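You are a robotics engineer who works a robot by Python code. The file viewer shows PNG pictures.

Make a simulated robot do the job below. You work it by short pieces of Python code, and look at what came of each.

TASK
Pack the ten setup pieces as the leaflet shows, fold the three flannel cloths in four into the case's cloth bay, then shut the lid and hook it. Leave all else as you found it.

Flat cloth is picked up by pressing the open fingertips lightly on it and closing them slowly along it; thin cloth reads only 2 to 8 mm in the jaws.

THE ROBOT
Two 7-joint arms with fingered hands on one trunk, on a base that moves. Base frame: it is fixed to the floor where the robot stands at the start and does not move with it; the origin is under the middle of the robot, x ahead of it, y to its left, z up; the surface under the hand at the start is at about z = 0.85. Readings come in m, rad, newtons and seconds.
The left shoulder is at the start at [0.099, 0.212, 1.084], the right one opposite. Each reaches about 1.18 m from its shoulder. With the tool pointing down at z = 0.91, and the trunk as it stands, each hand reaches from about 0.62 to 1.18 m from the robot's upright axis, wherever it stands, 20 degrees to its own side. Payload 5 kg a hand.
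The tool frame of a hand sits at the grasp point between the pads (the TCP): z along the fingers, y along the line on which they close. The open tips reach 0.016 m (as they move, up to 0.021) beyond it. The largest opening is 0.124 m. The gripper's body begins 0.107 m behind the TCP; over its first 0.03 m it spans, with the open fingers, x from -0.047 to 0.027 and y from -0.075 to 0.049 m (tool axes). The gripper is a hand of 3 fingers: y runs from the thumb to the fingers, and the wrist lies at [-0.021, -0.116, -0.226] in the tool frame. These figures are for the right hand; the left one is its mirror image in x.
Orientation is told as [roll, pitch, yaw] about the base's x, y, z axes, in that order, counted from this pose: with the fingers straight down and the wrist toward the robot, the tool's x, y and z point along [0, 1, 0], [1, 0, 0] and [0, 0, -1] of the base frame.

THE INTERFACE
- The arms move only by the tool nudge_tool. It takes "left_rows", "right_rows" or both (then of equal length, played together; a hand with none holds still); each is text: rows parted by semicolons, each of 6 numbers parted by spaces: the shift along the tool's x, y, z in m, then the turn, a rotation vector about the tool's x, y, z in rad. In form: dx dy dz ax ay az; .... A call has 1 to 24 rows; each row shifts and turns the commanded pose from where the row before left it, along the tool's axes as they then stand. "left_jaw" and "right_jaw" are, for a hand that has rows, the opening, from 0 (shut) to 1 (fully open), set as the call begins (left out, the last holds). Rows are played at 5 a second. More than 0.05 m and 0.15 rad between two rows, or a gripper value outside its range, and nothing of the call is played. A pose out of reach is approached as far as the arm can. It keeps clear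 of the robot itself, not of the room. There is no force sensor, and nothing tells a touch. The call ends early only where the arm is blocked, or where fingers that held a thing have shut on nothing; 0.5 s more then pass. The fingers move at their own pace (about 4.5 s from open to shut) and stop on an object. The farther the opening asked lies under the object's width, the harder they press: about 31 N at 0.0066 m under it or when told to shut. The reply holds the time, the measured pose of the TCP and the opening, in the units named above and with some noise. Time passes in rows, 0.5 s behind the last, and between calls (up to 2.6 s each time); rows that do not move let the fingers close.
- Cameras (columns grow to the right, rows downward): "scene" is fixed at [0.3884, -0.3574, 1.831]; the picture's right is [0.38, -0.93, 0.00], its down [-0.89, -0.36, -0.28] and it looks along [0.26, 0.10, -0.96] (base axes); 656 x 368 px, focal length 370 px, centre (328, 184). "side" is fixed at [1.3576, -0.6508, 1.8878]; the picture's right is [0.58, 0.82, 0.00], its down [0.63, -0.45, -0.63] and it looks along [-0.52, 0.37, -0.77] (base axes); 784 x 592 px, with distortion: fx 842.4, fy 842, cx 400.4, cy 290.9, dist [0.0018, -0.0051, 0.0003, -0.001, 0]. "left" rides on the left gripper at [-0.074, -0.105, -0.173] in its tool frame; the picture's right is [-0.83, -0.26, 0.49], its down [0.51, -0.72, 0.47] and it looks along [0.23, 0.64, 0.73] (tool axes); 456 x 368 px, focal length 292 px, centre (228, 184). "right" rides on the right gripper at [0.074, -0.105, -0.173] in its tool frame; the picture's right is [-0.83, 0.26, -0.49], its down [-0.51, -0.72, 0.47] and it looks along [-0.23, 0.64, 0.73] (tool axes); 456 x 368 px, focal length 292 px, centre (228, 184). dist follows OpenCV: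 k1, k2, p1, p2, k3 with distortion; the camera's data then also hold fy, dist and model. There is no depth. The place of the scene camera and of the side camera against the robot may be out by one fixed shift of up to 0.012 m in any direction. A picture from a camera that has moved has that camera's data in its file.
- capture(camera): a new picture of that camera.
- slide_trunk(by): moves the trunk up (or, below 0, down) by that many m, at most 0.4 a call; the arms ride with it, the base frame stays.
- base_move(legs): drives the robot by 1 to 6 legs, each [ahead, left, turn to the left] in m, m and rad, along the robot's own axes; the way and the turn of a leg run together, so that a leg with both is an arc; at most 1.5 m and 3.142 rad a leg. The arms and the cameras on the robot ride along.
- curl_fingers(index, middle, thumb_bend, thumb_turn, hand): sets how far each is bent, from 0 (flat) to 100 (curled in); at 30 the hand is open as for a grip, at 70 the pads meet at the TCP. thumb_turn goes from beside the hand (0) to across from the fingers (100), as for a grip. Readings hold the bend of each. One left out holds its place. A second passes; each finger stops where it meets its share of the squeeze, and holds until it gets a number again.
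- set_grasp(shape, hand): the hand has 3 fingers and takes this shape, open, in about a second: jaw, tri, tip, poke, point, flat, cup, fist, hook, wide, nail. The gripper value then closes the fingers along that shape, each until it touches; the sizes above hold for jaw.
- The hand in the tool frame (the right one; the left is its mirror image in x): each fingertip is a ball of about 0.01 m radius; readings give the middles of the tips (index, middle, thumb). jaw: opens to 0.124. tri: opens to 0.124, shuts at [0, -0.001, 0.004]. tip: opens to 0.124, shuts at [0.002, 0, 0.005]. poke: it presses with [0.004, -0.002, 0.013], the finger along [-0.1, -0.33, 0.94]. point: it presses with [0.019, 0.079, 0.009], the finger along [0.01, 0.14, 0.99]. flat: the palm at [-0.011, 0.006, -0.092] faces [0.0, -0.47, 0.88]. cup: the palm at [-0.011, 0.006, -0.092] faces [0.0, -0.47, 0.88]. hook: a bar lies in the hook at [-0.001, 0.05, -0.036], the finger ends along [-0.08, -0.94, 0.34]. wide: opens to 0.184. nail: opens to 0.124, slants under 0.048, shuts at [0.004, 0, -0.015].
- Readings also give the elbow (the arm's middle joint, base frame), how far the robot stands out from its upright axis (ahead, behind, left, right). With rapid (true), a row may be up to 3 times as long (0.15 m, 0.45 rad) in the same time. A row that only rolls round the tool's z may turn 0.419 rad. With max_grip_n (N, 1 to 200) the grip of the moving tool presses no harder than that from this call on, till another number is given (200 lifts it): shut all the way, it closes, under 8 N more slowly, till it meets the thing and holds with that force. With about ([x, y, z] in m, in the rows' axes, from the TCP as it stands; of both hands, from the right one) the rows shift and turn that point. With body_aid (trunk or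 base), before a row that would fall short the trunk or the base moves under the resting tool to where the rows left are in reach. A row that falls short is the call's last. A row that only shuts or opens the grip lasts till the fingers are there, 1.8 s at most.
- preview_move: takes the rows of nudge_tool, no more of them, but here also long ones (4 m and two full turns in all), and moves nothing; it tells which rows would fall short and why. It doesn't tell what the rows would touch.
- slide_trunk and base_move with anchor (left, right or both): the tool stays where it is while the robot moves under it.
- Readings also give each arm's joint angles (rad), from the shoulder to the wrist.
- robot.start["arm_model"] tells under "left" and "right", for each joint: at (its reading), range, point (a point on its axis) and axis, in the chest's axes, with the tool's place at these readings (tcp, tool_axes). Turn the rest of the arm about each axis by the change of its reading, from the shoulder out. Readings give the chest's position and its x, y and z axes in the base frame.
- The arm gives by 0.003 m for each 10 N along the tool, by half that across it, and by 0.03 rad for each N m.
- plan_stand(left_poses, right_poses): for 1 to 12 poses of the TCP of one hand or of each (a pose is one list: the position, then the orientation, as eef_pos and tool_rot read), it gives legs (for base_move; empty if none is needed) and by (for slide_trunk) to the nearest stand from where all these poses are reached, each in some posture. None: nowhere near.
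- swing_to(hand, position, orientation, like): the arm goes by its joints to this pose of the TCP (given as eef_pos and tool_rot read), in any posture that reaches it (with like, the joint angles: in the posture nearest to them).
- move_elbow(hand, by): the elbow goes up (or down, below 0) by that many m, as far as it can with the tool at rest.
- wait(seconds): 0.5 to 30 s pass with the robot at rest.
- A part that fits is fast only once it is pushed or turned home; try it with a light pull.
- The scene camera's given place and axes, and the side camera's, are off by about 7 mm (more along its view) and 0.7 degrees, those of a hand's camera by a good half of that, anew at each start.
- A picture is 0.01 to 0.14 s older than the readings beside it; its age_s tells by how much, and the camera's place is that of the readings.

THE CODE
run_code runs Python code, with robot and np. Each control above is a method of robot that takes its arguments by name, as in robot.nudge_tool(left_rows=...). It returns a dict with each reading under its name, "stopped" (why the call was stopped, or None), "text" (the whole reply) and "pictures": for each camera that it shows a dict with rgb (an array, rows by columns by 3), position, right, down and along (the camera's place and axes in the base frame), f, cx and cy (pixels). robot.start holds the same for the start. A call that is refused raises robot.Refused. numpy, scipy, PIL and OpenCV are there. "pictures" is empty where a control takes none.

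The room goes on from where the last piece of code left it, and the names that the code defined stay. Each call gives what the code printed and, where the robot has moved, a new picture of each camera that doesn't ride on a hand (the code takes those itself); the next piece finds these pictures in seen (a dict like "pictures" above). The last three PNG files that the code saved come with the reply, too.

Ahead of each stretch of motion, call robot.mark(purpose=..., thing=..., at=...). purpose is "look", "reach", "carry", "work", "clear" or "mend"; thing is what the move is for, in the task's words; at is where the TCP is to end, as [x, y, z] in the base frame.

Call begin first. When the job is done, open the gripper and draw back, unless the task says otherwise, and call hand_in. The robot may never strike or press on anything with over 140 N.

Request:
begin()

```text
The code runs in /workdir/runs/start0.
time: 0.0
left_eef_pos: [0.8522, 0.0028, 1.0898]
left_tool_rot: [-0.003, 0.004, 0.002]
left_finger_gap: 0.1236
left_shape: jaw
left_bend: [30.0, 30.0, 30.0, 97.0]
left_fingertips: [[-0.009, 0.0712, 0.0033], [0.0166, 0.0721, 0.0051], [-0.0001, -0.072, 0.0022]]
left_joint angles: [2.274, 0.426, -1.169, 1.564, 1.049, -1.689, 1.005]
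left_elbow: [0.547, 0.379, 1.129]
right_eef_pos: [0.6252, -0.5478, 1.0227]
right_tool_rot: [-0.002, 0.007, 0.002]
right_finger_gap: 0.1236
right_shape: jaw
right_bend: [30.0, 30.0, 30.0, 97.0]
right_fingertips: [[0.0089, 0.0711, 0.0037], [-0.0161, 0.0719, 0.0047], [0.0009, -0.0723, 0.0023]]
right_joint angles: [0.576, 1.485, 0.499, 1.97, 1.431, -1.414, 0.36]
right_elbow: [0.13, -0.6901, 1.0579]
trunk travel left (down, up): [-0.273, 0.291]
robot x, y, heading: [0.0043, 0.0016, 0.0]
stands out: [0.95, 0.3, 0.47, 0.77]
chest position: [0.0835, -0.0001, 1.0957]
chest axes: [[0.8062, 0.0001, -0.5917], [-0.0001, 1.0, 0.0], [0.5917, 0.0, 0.8062]]
at 0 s; pictures: scene, side
```

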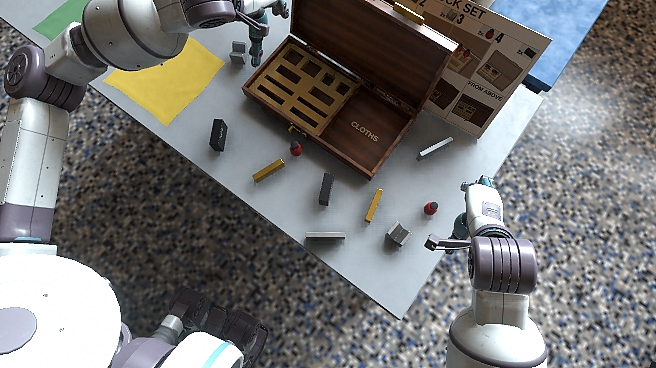

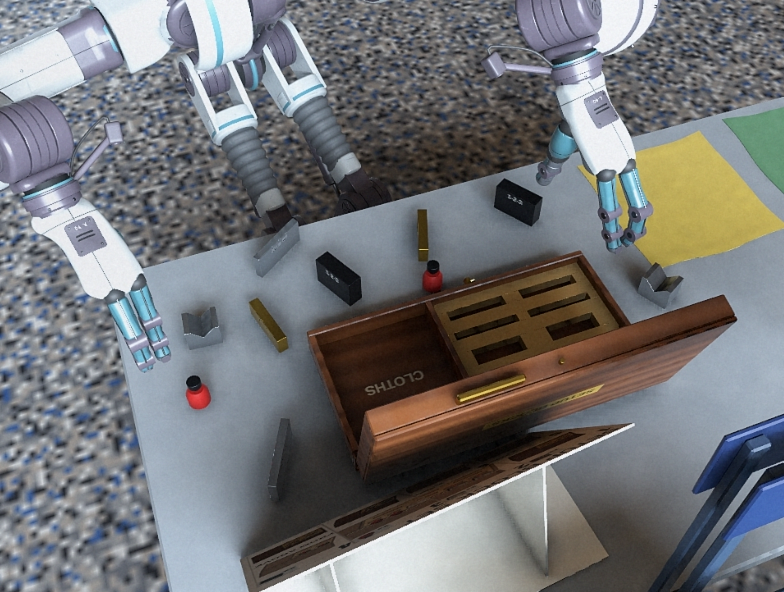

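```python
import numpy as np, cv2, json
from PIL import Image
print(robot.start.keys())
for k,v in robot.start.items():
    if k not in('pictures','text'): print(k, v)
P={}
for c in ['scene','side','left','right']:
    r=robot.capture(camera=c)
    p=r['pictures'][c]; P[c]=p
    print(c,{k:(v if k!='rgb' else v.shape) for k,v in p.items()})
def save(p,name,s=2,box=None):
    im=Image.fromarray(p['rgb'] if isinstance(p,dict) else p)
    if box: im=im.crop(box)
    im=im.resize((int(im.width*s),int(im.height*s)),Image.LANCZOS); im.save(name)
save(P['scene'],'a.png',2.5); save(P['left'],'b.png',2); save(P['right'],'c.png',2)
```

```text
dict_keys(['stopped', 'text', 'time', 'left_eef_pos', 'left_tool_rot', 'left_finger_gap', 'left_shape', 'left_bend', 'left_fingertips', 'left_joint angles', 'left_elbow', 'right_eef_pos', 'right_tool_rot', 'right_finger_gap', 'right_shape', 'right_bend', 'right_fingertips', 'right_joint angles', 'right_elbow', 'trunk travel left (down, up)', 'robot x, y, heading', 'stands out', 'chest position', 'chest axes', 'pictures', 'arm_model'])
stopped None
time 0.0
left_eef_pos [0.8522, 0.0028, 1.0898]
left_tool_rot [-0.003, 0.004, 0.002]
left_finger_gap 0.1236
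left_shape jaw
left_bend [30.0, 30.0, 30.0, 97.0]
left_fingertips [[-0.009, 0.0712, 0.0033], [0.0166, 0.0721, 0.0051], [-0.0001, -0.072, 0.0022]]
left_joint angles [2.274, 0.426, -1.169, 1.564, 1.049, -1.689, 1.005]
left_elbow [0.547, 0.379, 1.129]
right_eef_pos [0.6252, -0.5478, 1.0227]
right_tool_rot [-0.002, 0.007, 0.002]
right_finger_gap 0.1236
right_shape jaw
right_bend [30.0, 30.0, 30.0, 97.0]
right_fingertips [[0.0089, 0.0711, 0.0037], [-0.0161, 0.0719, 0.0047], [0.0009, -0.0723, 0.0023]]
right_joint angles [0.576, 1.485, 0.499, 1.97, 1.431, -1.414, 0.36]
right_elbow [0.13, -0.6901, 1.0579]
trunk travel left (down, up) [-0.273, 0.291]
robot x, y, heading [0.0043, 0.0016, 0.0]
stands out [0.95, 0.3, 0.47, 0.77]
chest position [0.0835, -0.0001, 1.0957]
chest axes [[0.8062, 0.0001, -0.5917], [-0.0001, 1.0, 0.0], [0.5917, 0.0, 0.8062]]
arm_model {'left': {'at': [2.27364, 0.42516, -1.1692, 1.56469, 1.04982, -1.6893, 1.00514], 'range': [[-1.15192, 2.96706], [-0.40143, 2.56563], [-2.56563, 2.56563], [0.03491, 2.51327], [-2.86234, 2.86234], [-2.00713, 2.00713], [-3.00197, 3.00197]], 'point': [[0.02, 0.1279, 0.0], [0.02, 0.2117, 0.0], [0.1197, 0.2709, 0.0845], [0.3538, 0.3789, 0.3012], [0.3846, 0.2758, 0.3996], [0.397, 0.0247, 0.5639], [0.4496, 0.0247, 0.548]], 'axis': [[0.0, -1.0, 0.0], [-0.6464, 0.0, 0.763], [-0.6951, -0.4124, -0.5889], [0.718, -0.3562, -0.598], [-0.0412, 0.836, -0.5473], [-0.2453, -0.5394, -0.8055], [-0.9569, 0.0016, 0.2903]], 'slides': [False, False, False, False, False, False, False], 'tcp': [0.6234, 0.0028, 0.4501], 'tool_axes': [[0.0003, 1.0, -0.0043], [0.8078, 0.0023, 0.5895], [0.5895, -0.0037, -0.8077]]}, 'right': {'at': [0.57596, 1.48458, 0.49847, 1.97013, 1.4303, -1.41372, 0.35936], 'range': [[-1.15192, 2.96706], [-0.40143, 2.56563], [-2.56563,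 2.56563], [0.03491, 2.51327], [-2.86234, 2.86234], [-2.00713, 2.00713], [-3.00197, 3.00197]], 'point': [[0.02, -0.128, 0.0], [0.02, -0.2117, 0.0], [0.0267, -0.3547, -0.0104], [0.0596, -0.6898, -0.003], [0.1273, -0.674, 0.1251], [0.2538, -0.5691, 0.3764], [0.3064, -0.5691, 0.3602]], 'axis': [[0.0, -1.0, 0.0], [-0.8386, 0.0, -0.5447], [0.0469, -0.9963, -0.0722], [-0.8776, -0.0756, 0.4734], [0.4213, 0.3495, 0.8369], [0.1036, -0.9353, 0.3384], [0.9558, -0.0005, -0.294]], 'slides': [False, False, False, False, False, False, False], 'tcp': [0.4799, -0.5479, 0.2616], 'tool_axes': [[-0.0002, 1.0, -0.0024], [0.81, 0.0016, 0.5864], [0.5864, -0.0018, -0.81]]}}
scene {'position': array([ 0.3884, -0.3574,  1.831 ]), 'right': array([ 0.3752, -0.927 ,  0.    ]), 'down': array([-0.891 , -0.3606, -0.2758]), 'along': array([ 0.2556,  0.1035, -0.9612]), 'f': 370.1, 'cx': 328.0, 'cy': 184.0, 'age_s': 0.115, 'rgb': (368, 656, 3)}
side {'position': array([ 1.3576, -0.6508,  1.8878]), 'right': array([0.5776, 0.8163, 0.    ]), 'down': array([ 0.6309, -0.4464, -0.6346]), 'along': array([-0.5181,  0.3665, -0.7728]), 'f': 842.4, 'cx': 400.4, 'cy': 290.9, 'fy': 842.0, 'dist': array([ 0.0018, -0.0051,  0.0003, -0.001 ,  0.    ]), 'model': 'radial', 'age_s': 0.112, 'rgb': (592, 784, 3)}
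left {'position': array([ 0.748, -0.069,  1.263]), 'right': array([-0.2611, -0.8324, -0.4889]), 'down': array([-0.7249,  0.5035, -0.4701]), 'along': array([ 0.6374,  0.2316, -0.7348]), 'f': 292.5, 'cx': 228.0, 'cy': 184.0, 'age_s': 0.116, 'rgb': (368, 456, 3)}
right {'position': array([ 0.5212, -0.4752,  1.1975]), 'right': array([ 0.2678, -0.8289,  0.4912]), 'down': array([-0.7239, -0.5094, -0.4652]), 'along': array([ 0.6358, -0.231 , -0.7365]), 'f': 292.5, 'cx': 228.0, 'cy': 184.0, 'age_s': 0.128, 'rgb': (368, 456, 3)}
at 0 s; pictures: a.png, b.png, c.png
```

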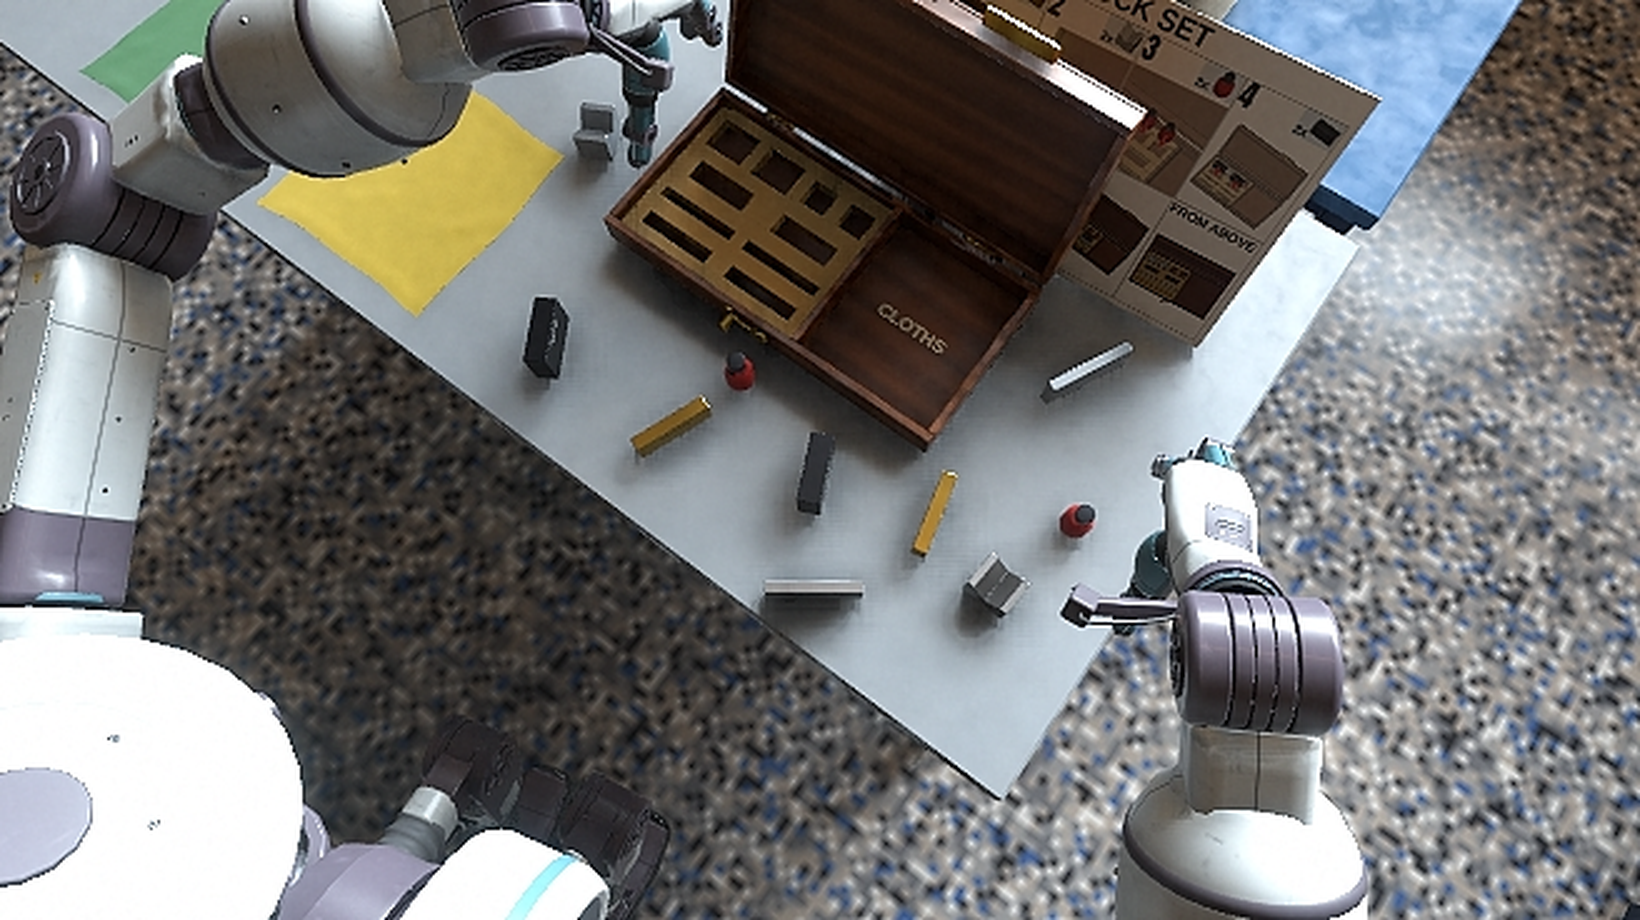

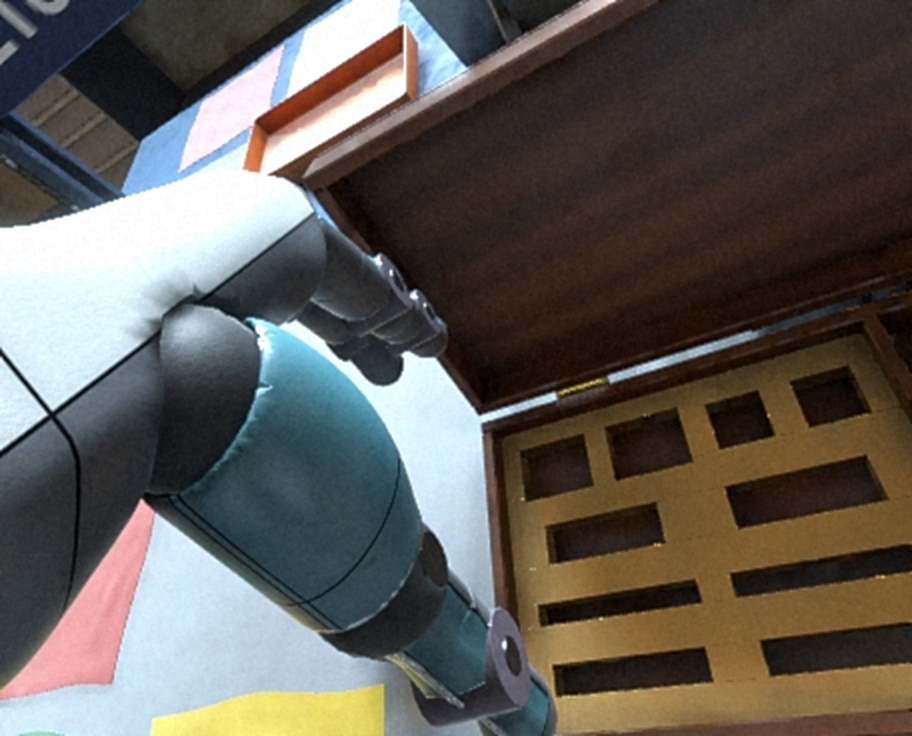

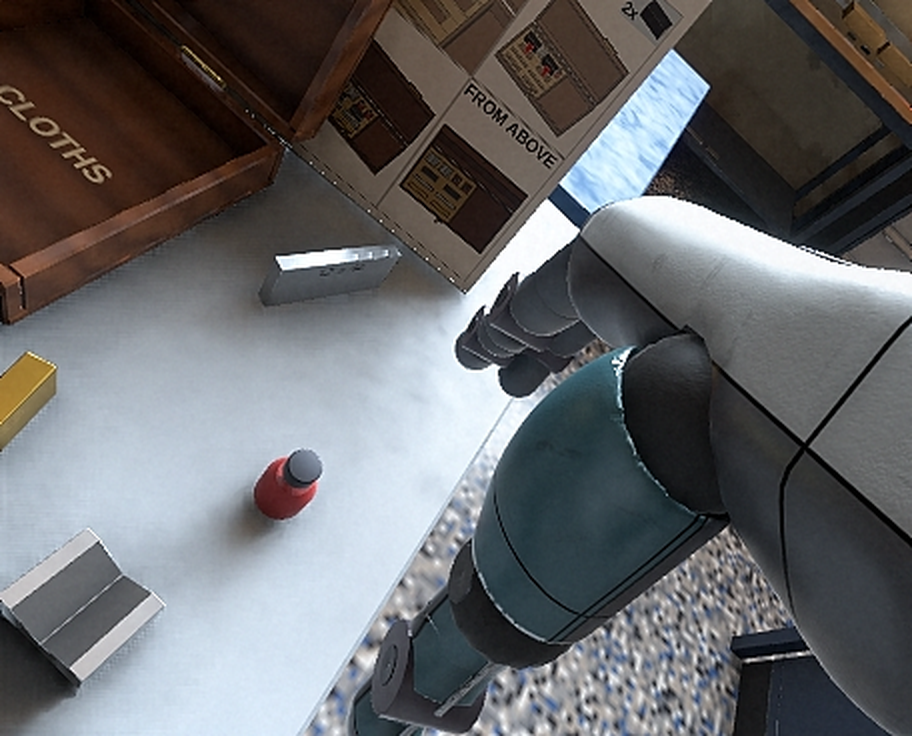

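```python
def avg(c,n=8):
    ps=[robot.capture(camera=c)['pictures'][c] for i in range(n)]
    p=dict(ps[-1]); p['rgb']=np.clip(np.mean([q['rgb'].astype(float) for q in ps],0),0,255).astype(np.uint8); return p
for c in P: P[c]=avg(c)
def gam(p,g=0.6):
    a=p['rgb'] if isinstance(p,dict) else p
    return (255*(a/255.)**g).astype(np.uint8)
save(gam(P['scene']),'a.png',7,(390,0,570,150))
save(gam(P['right']),'b.png',6,(130,0,370,160))
save(gam(P['side'],0.8),'c.png',2)
P0=dict(P)
```

```text
at 0 s; pictures: a.png, b.png, c.png
```

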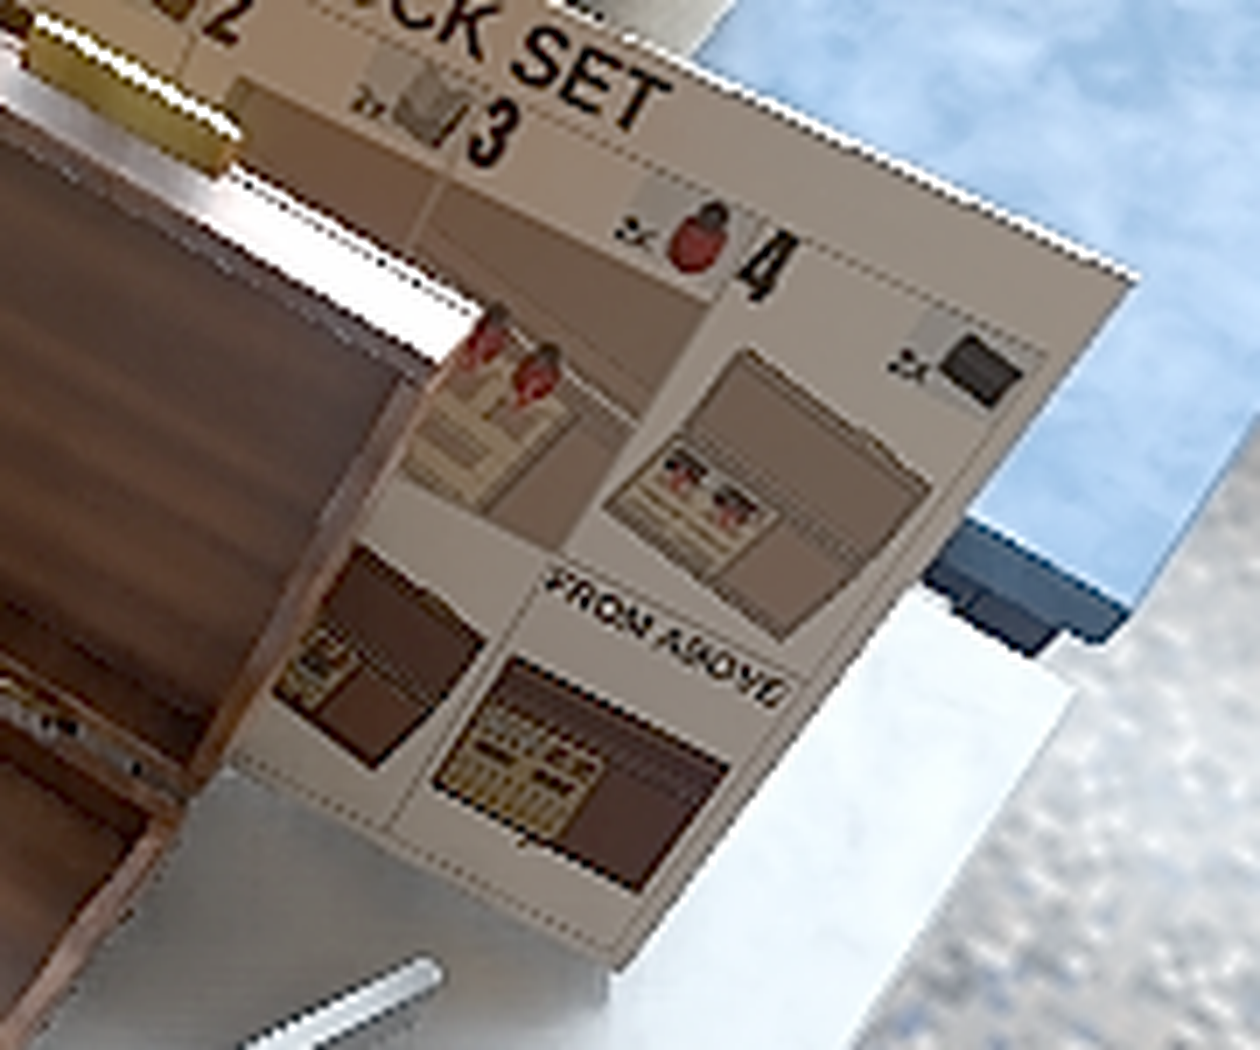

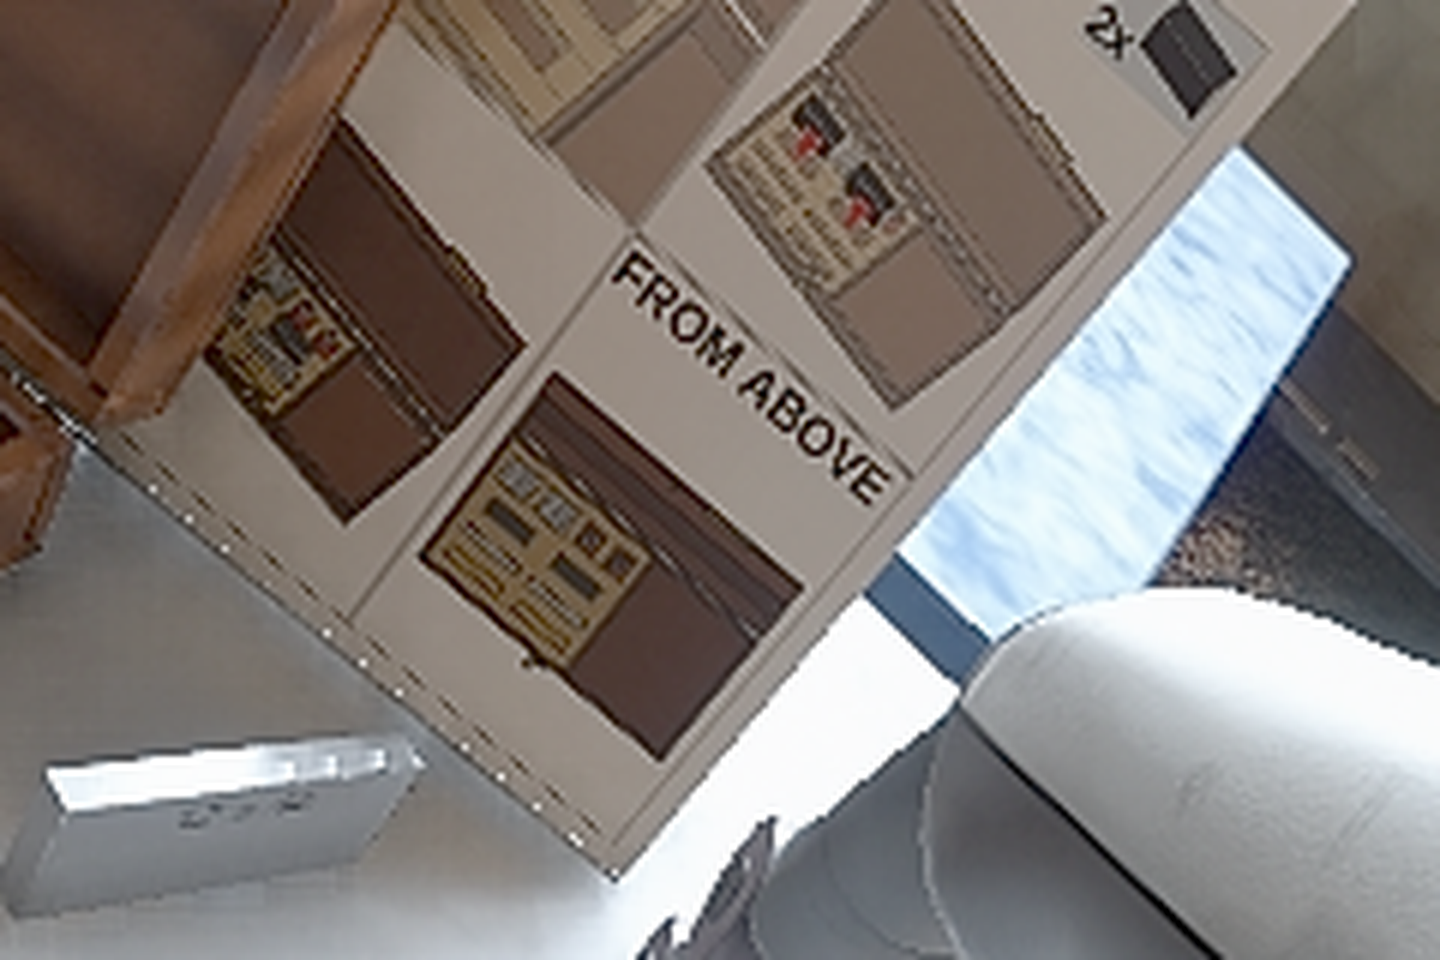

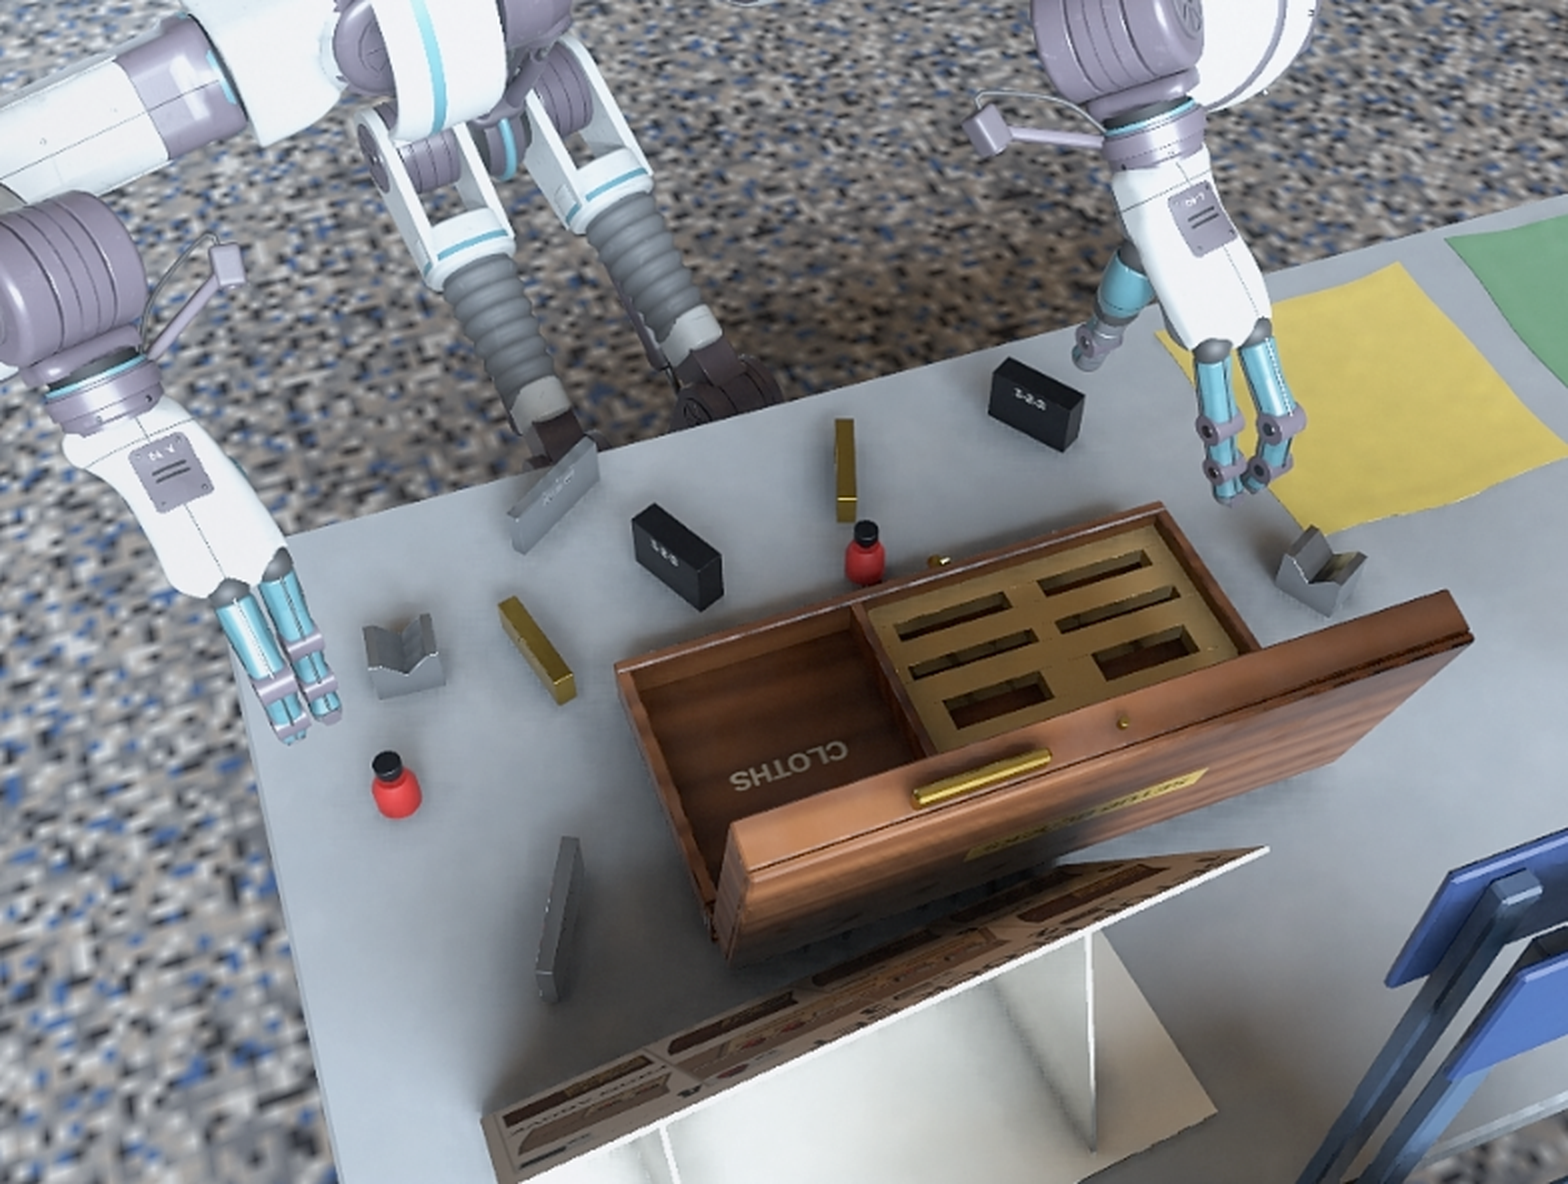

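```python
from scipy.spatial.transform import Rotation as Rot
from scipy.optimize import least_squares
def camR(p): return np.array([p['right'],p['down'],p['along']],float)
def Kd(p):
    K=np.array([[p['f'],0,p['cx']],[0,p.get('fy',p['f']),p['cy']],[0,0,1.]]); return K,np.array(p.get('dist',np.zeros(5)),float)
def proj(p,X):
    X=np.atleast_2d(np.array(X,float)); Xc=(X-p['position'])@camR(p).T
    K,d=Kd(p); x=Xc[:,0]/Xc[:,2]; y=Xc[:,1]/Xc[:,2]; r2=x*x+y*y
    k=1+d[0]*r2+d[1]*r2*r2
    xd=x*k+2*d[2]*x*y+d[3]*(r2+2*x*x); yd=y*k+d[2]*(r2+2*y*y)+2*d[3]*x*y
    return np.c_[K[0,0]*xd+K[0,2],K[1,1]*yd+K[1,2]]
def ray(p,uv):
    K,d=Kd(p); n=cv2.undistortPoints(np.array(uv,float).reshape(-1,1,2),K,d).reshape(-1,2)
    v=np.c_[n,np.ones(len(n))]@camR(p); return v/np.linalg.norm(v,axis=1)[:,None]
def onz(p,uv,z):
    v=ray(p,uv); t=(z-p['position'][2])/v[:,2]; return (p['position']+v*t[:,None]).squeeze()
def tri(obs):
    A=np.zeros((3,3));b=np.zeros(3)
    for p,uv in obs:
        v=ray(p,uv)[0]; M=np.eye(3)-np.outer(v,v); A+=M; b+=M@p['position']
    X=np.linalg.solve(A,b); return X,[np.round(proj(p,X)[0]-uv,1) for p,uv in obs]
def warp(p,O,U,V,w,h,res):
    jj,ii=np.meshgrid(np.arange(w),np.arange(h))
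    X=np.array(O)+jj.reshape(-1,1)*res*np.array(U)+ii.reshape(-1,1)*res*np.array(V)
    uv=(proj(p,X)-0.5).astype(np.float32).reshape(h,w,2)
    return cv2.remap(p['rgb'],uv[...,0],uv[...,1],cv2.INTER_CUBIC)
def top(p,z,x0,x1,y0,y1,res=0.001,grid=0.05,g=0.7):
    w=int((y1-y0)/res);h=int((x1-x0)/res)
    im=gam(warp(p,[x1,y1,z],[0,-1,0],[-1,0,0],w,h,res),g).copy()
    if grid:
        for x in np.arange(np.ceil(x0/grid)*grid,x1,grid):
            i=int(round((x1-x)/res)); cv2.putText(im,'%.2f'%x,(2,i-2),0,0.4,(255,255,0),1)
            for y in np.arange(np.ceil(y0/grid)*grid,y1,grid):
                j=int(round((y1-y)/res)); cv2.drawMarker(im,(j,i),(0,255,255),cv2.MARKER_CROSS,7,1)
        for y in np.arange(np.ceil(y0/grid)*grid,y1,grid):
            j=int(round((y1-y)/res)); cv2.putText(im,'%.2f'%y,(j-14,12),0,0.4,(255,255,0),1)
    return im
Image.fromarray(top(P['scene'],0.85,0.4,1.25,-0.7,0.7)).save('a.png')
Image.fromarray(top(P['side'],0.85,0.4,1.25,-0.7,0.7)).save('b.png')
Image.fromarray(top(P['left'],0.85,0.4,1.7,-0.4,1.0)).save('c.png')
```

```text
at 0 s; pictures: a.png, b.png, c.png
```

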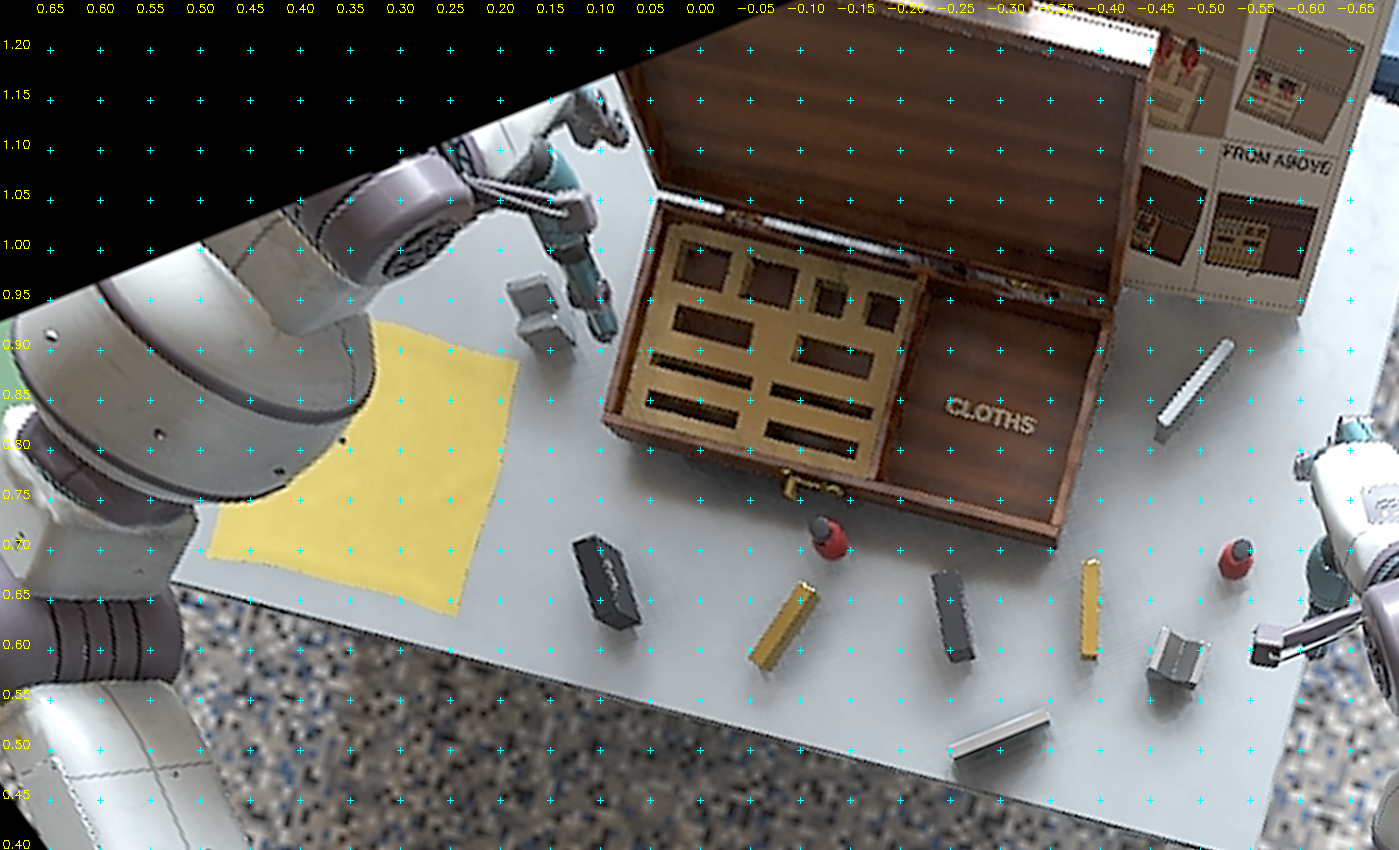

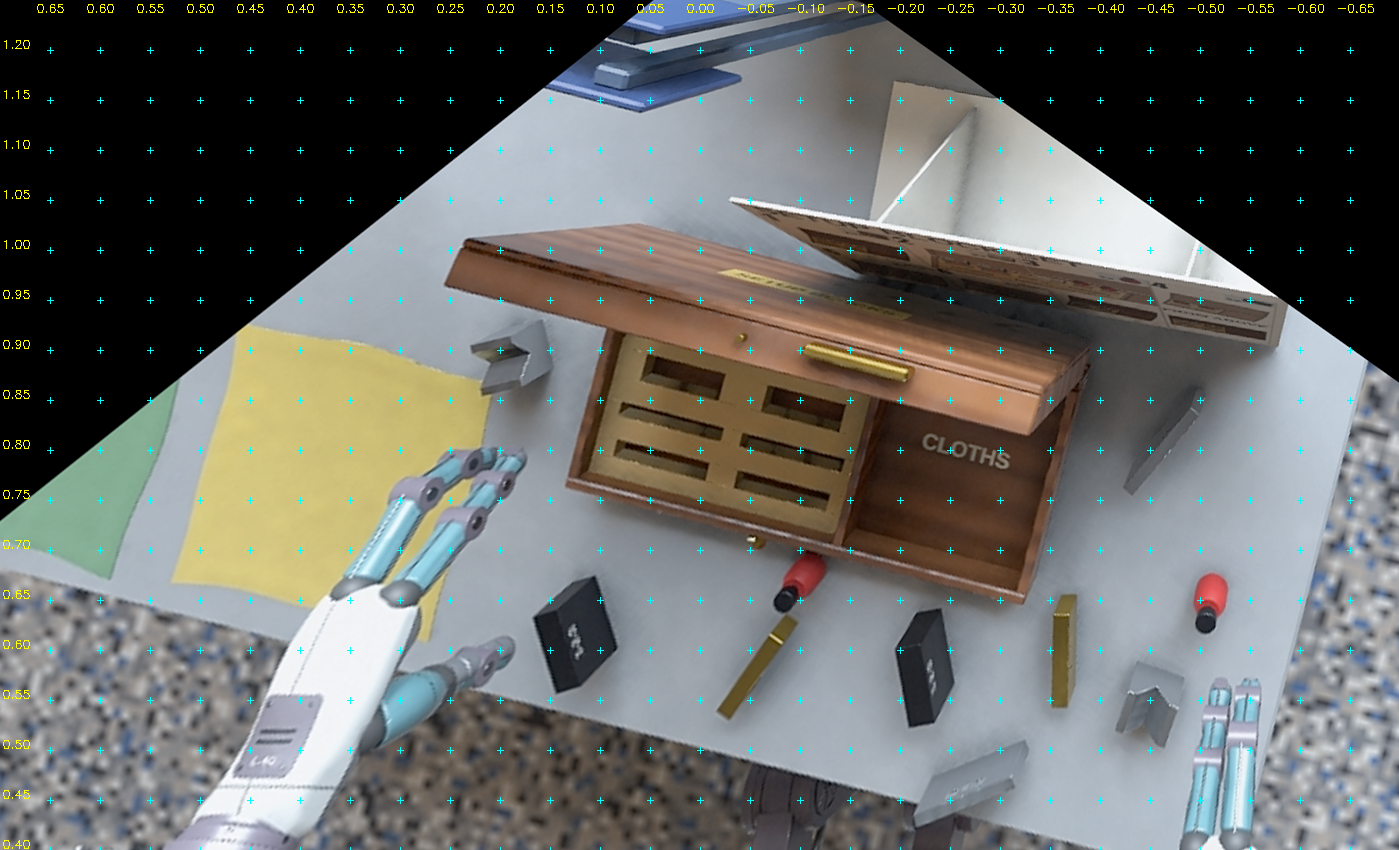

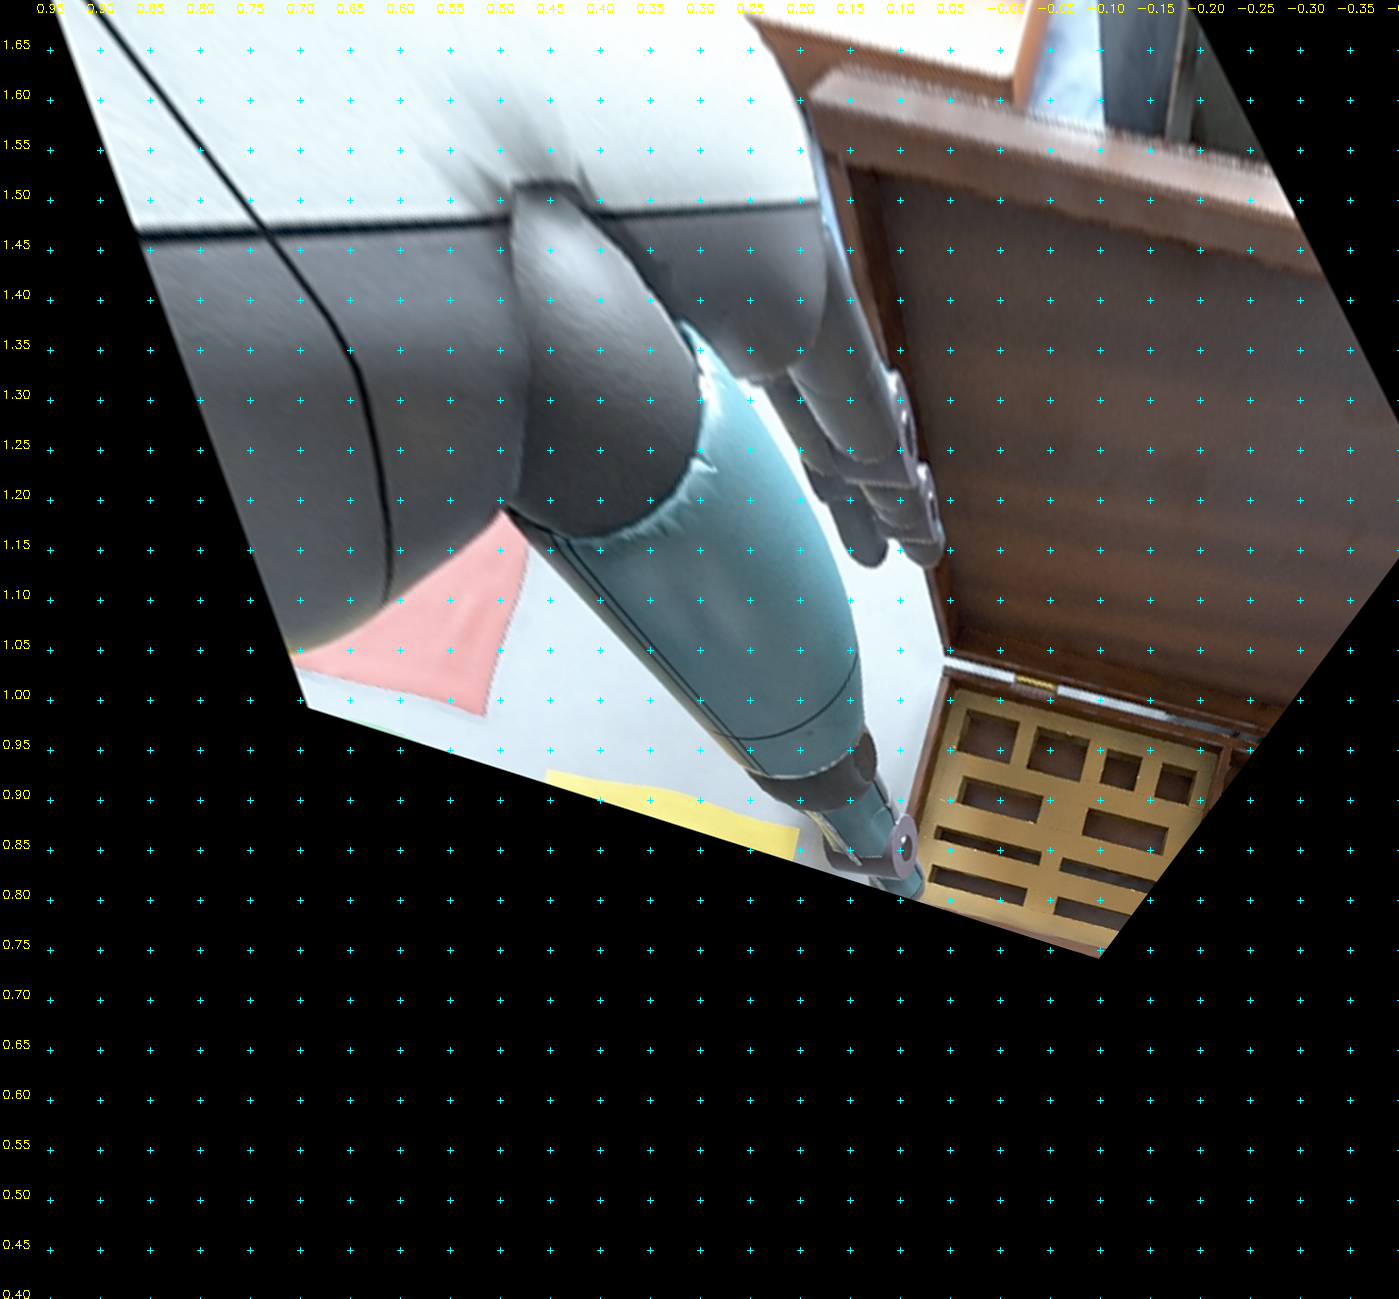

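```python
def zoom(p,box,s=8,g=0.65,step=10,pts=None,lines=None):
    a=p['rgb'] if isinstance(p,dict) else p
    x0,y0,x1,y1=[int(round(b)) for b in box]
    im=Image.fromarray(gam(a,g)).crop((x0,y0,x1,y1)).resize((int((x1-x0)*s),int((y1-y0)*s)),Image.BICUBIC)
    im=np.array(im)
    if step:
        for x in range(-(-x0//step)*step,x1,step):
            cv2.putText(im,str(x),(int((x-x0)*s)-12,12),0,0.42,(255,255,0),1)
            for y in range(-(-y0//step)*step,y1,step):
                cv2.drawMarker(im,(int((x-x0)*s),int((y-y0)*s)),(0,255,255),cv2.MARKER_CROSS,5,1)
        for y in range(-(-y0//step)*step,y1,step): cv2.putText(im,str(y),(0,int((y-y0)*s)+4),0,0.42,(255,255,0),1)
    if pts is not None:
        for q in pts: cv2.circle(im,(int(round((q[0]-x0)*s)),int(round((q[1]-y0)*s))),3,(255,0,255),1)
    if lines is not None:
        for a_,b_ in lines: cv2.line(im,(int(round((a_[0]-x0)*s*16)),int(round((a_[1]-y0)*s*16))),(int(round((b_[0]-x0)*s*16)),int(round((b_[1]-y0)*s*16))),(0,255,0),1,cv2.LINE_AA,4)
    return im
def S(im,n): Image.fromarray(im).save(n)
S(zoom(P['scene'],(230,20,430,190),7),'a.png')
S(zoom(P['side'],(410,235,650,390),6),'b.png')
S(zoom(P['left'],(230,150,456,368),6),'c.png')
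```

```text
at 0 s; pictures: a.png, b.png, c.png
```

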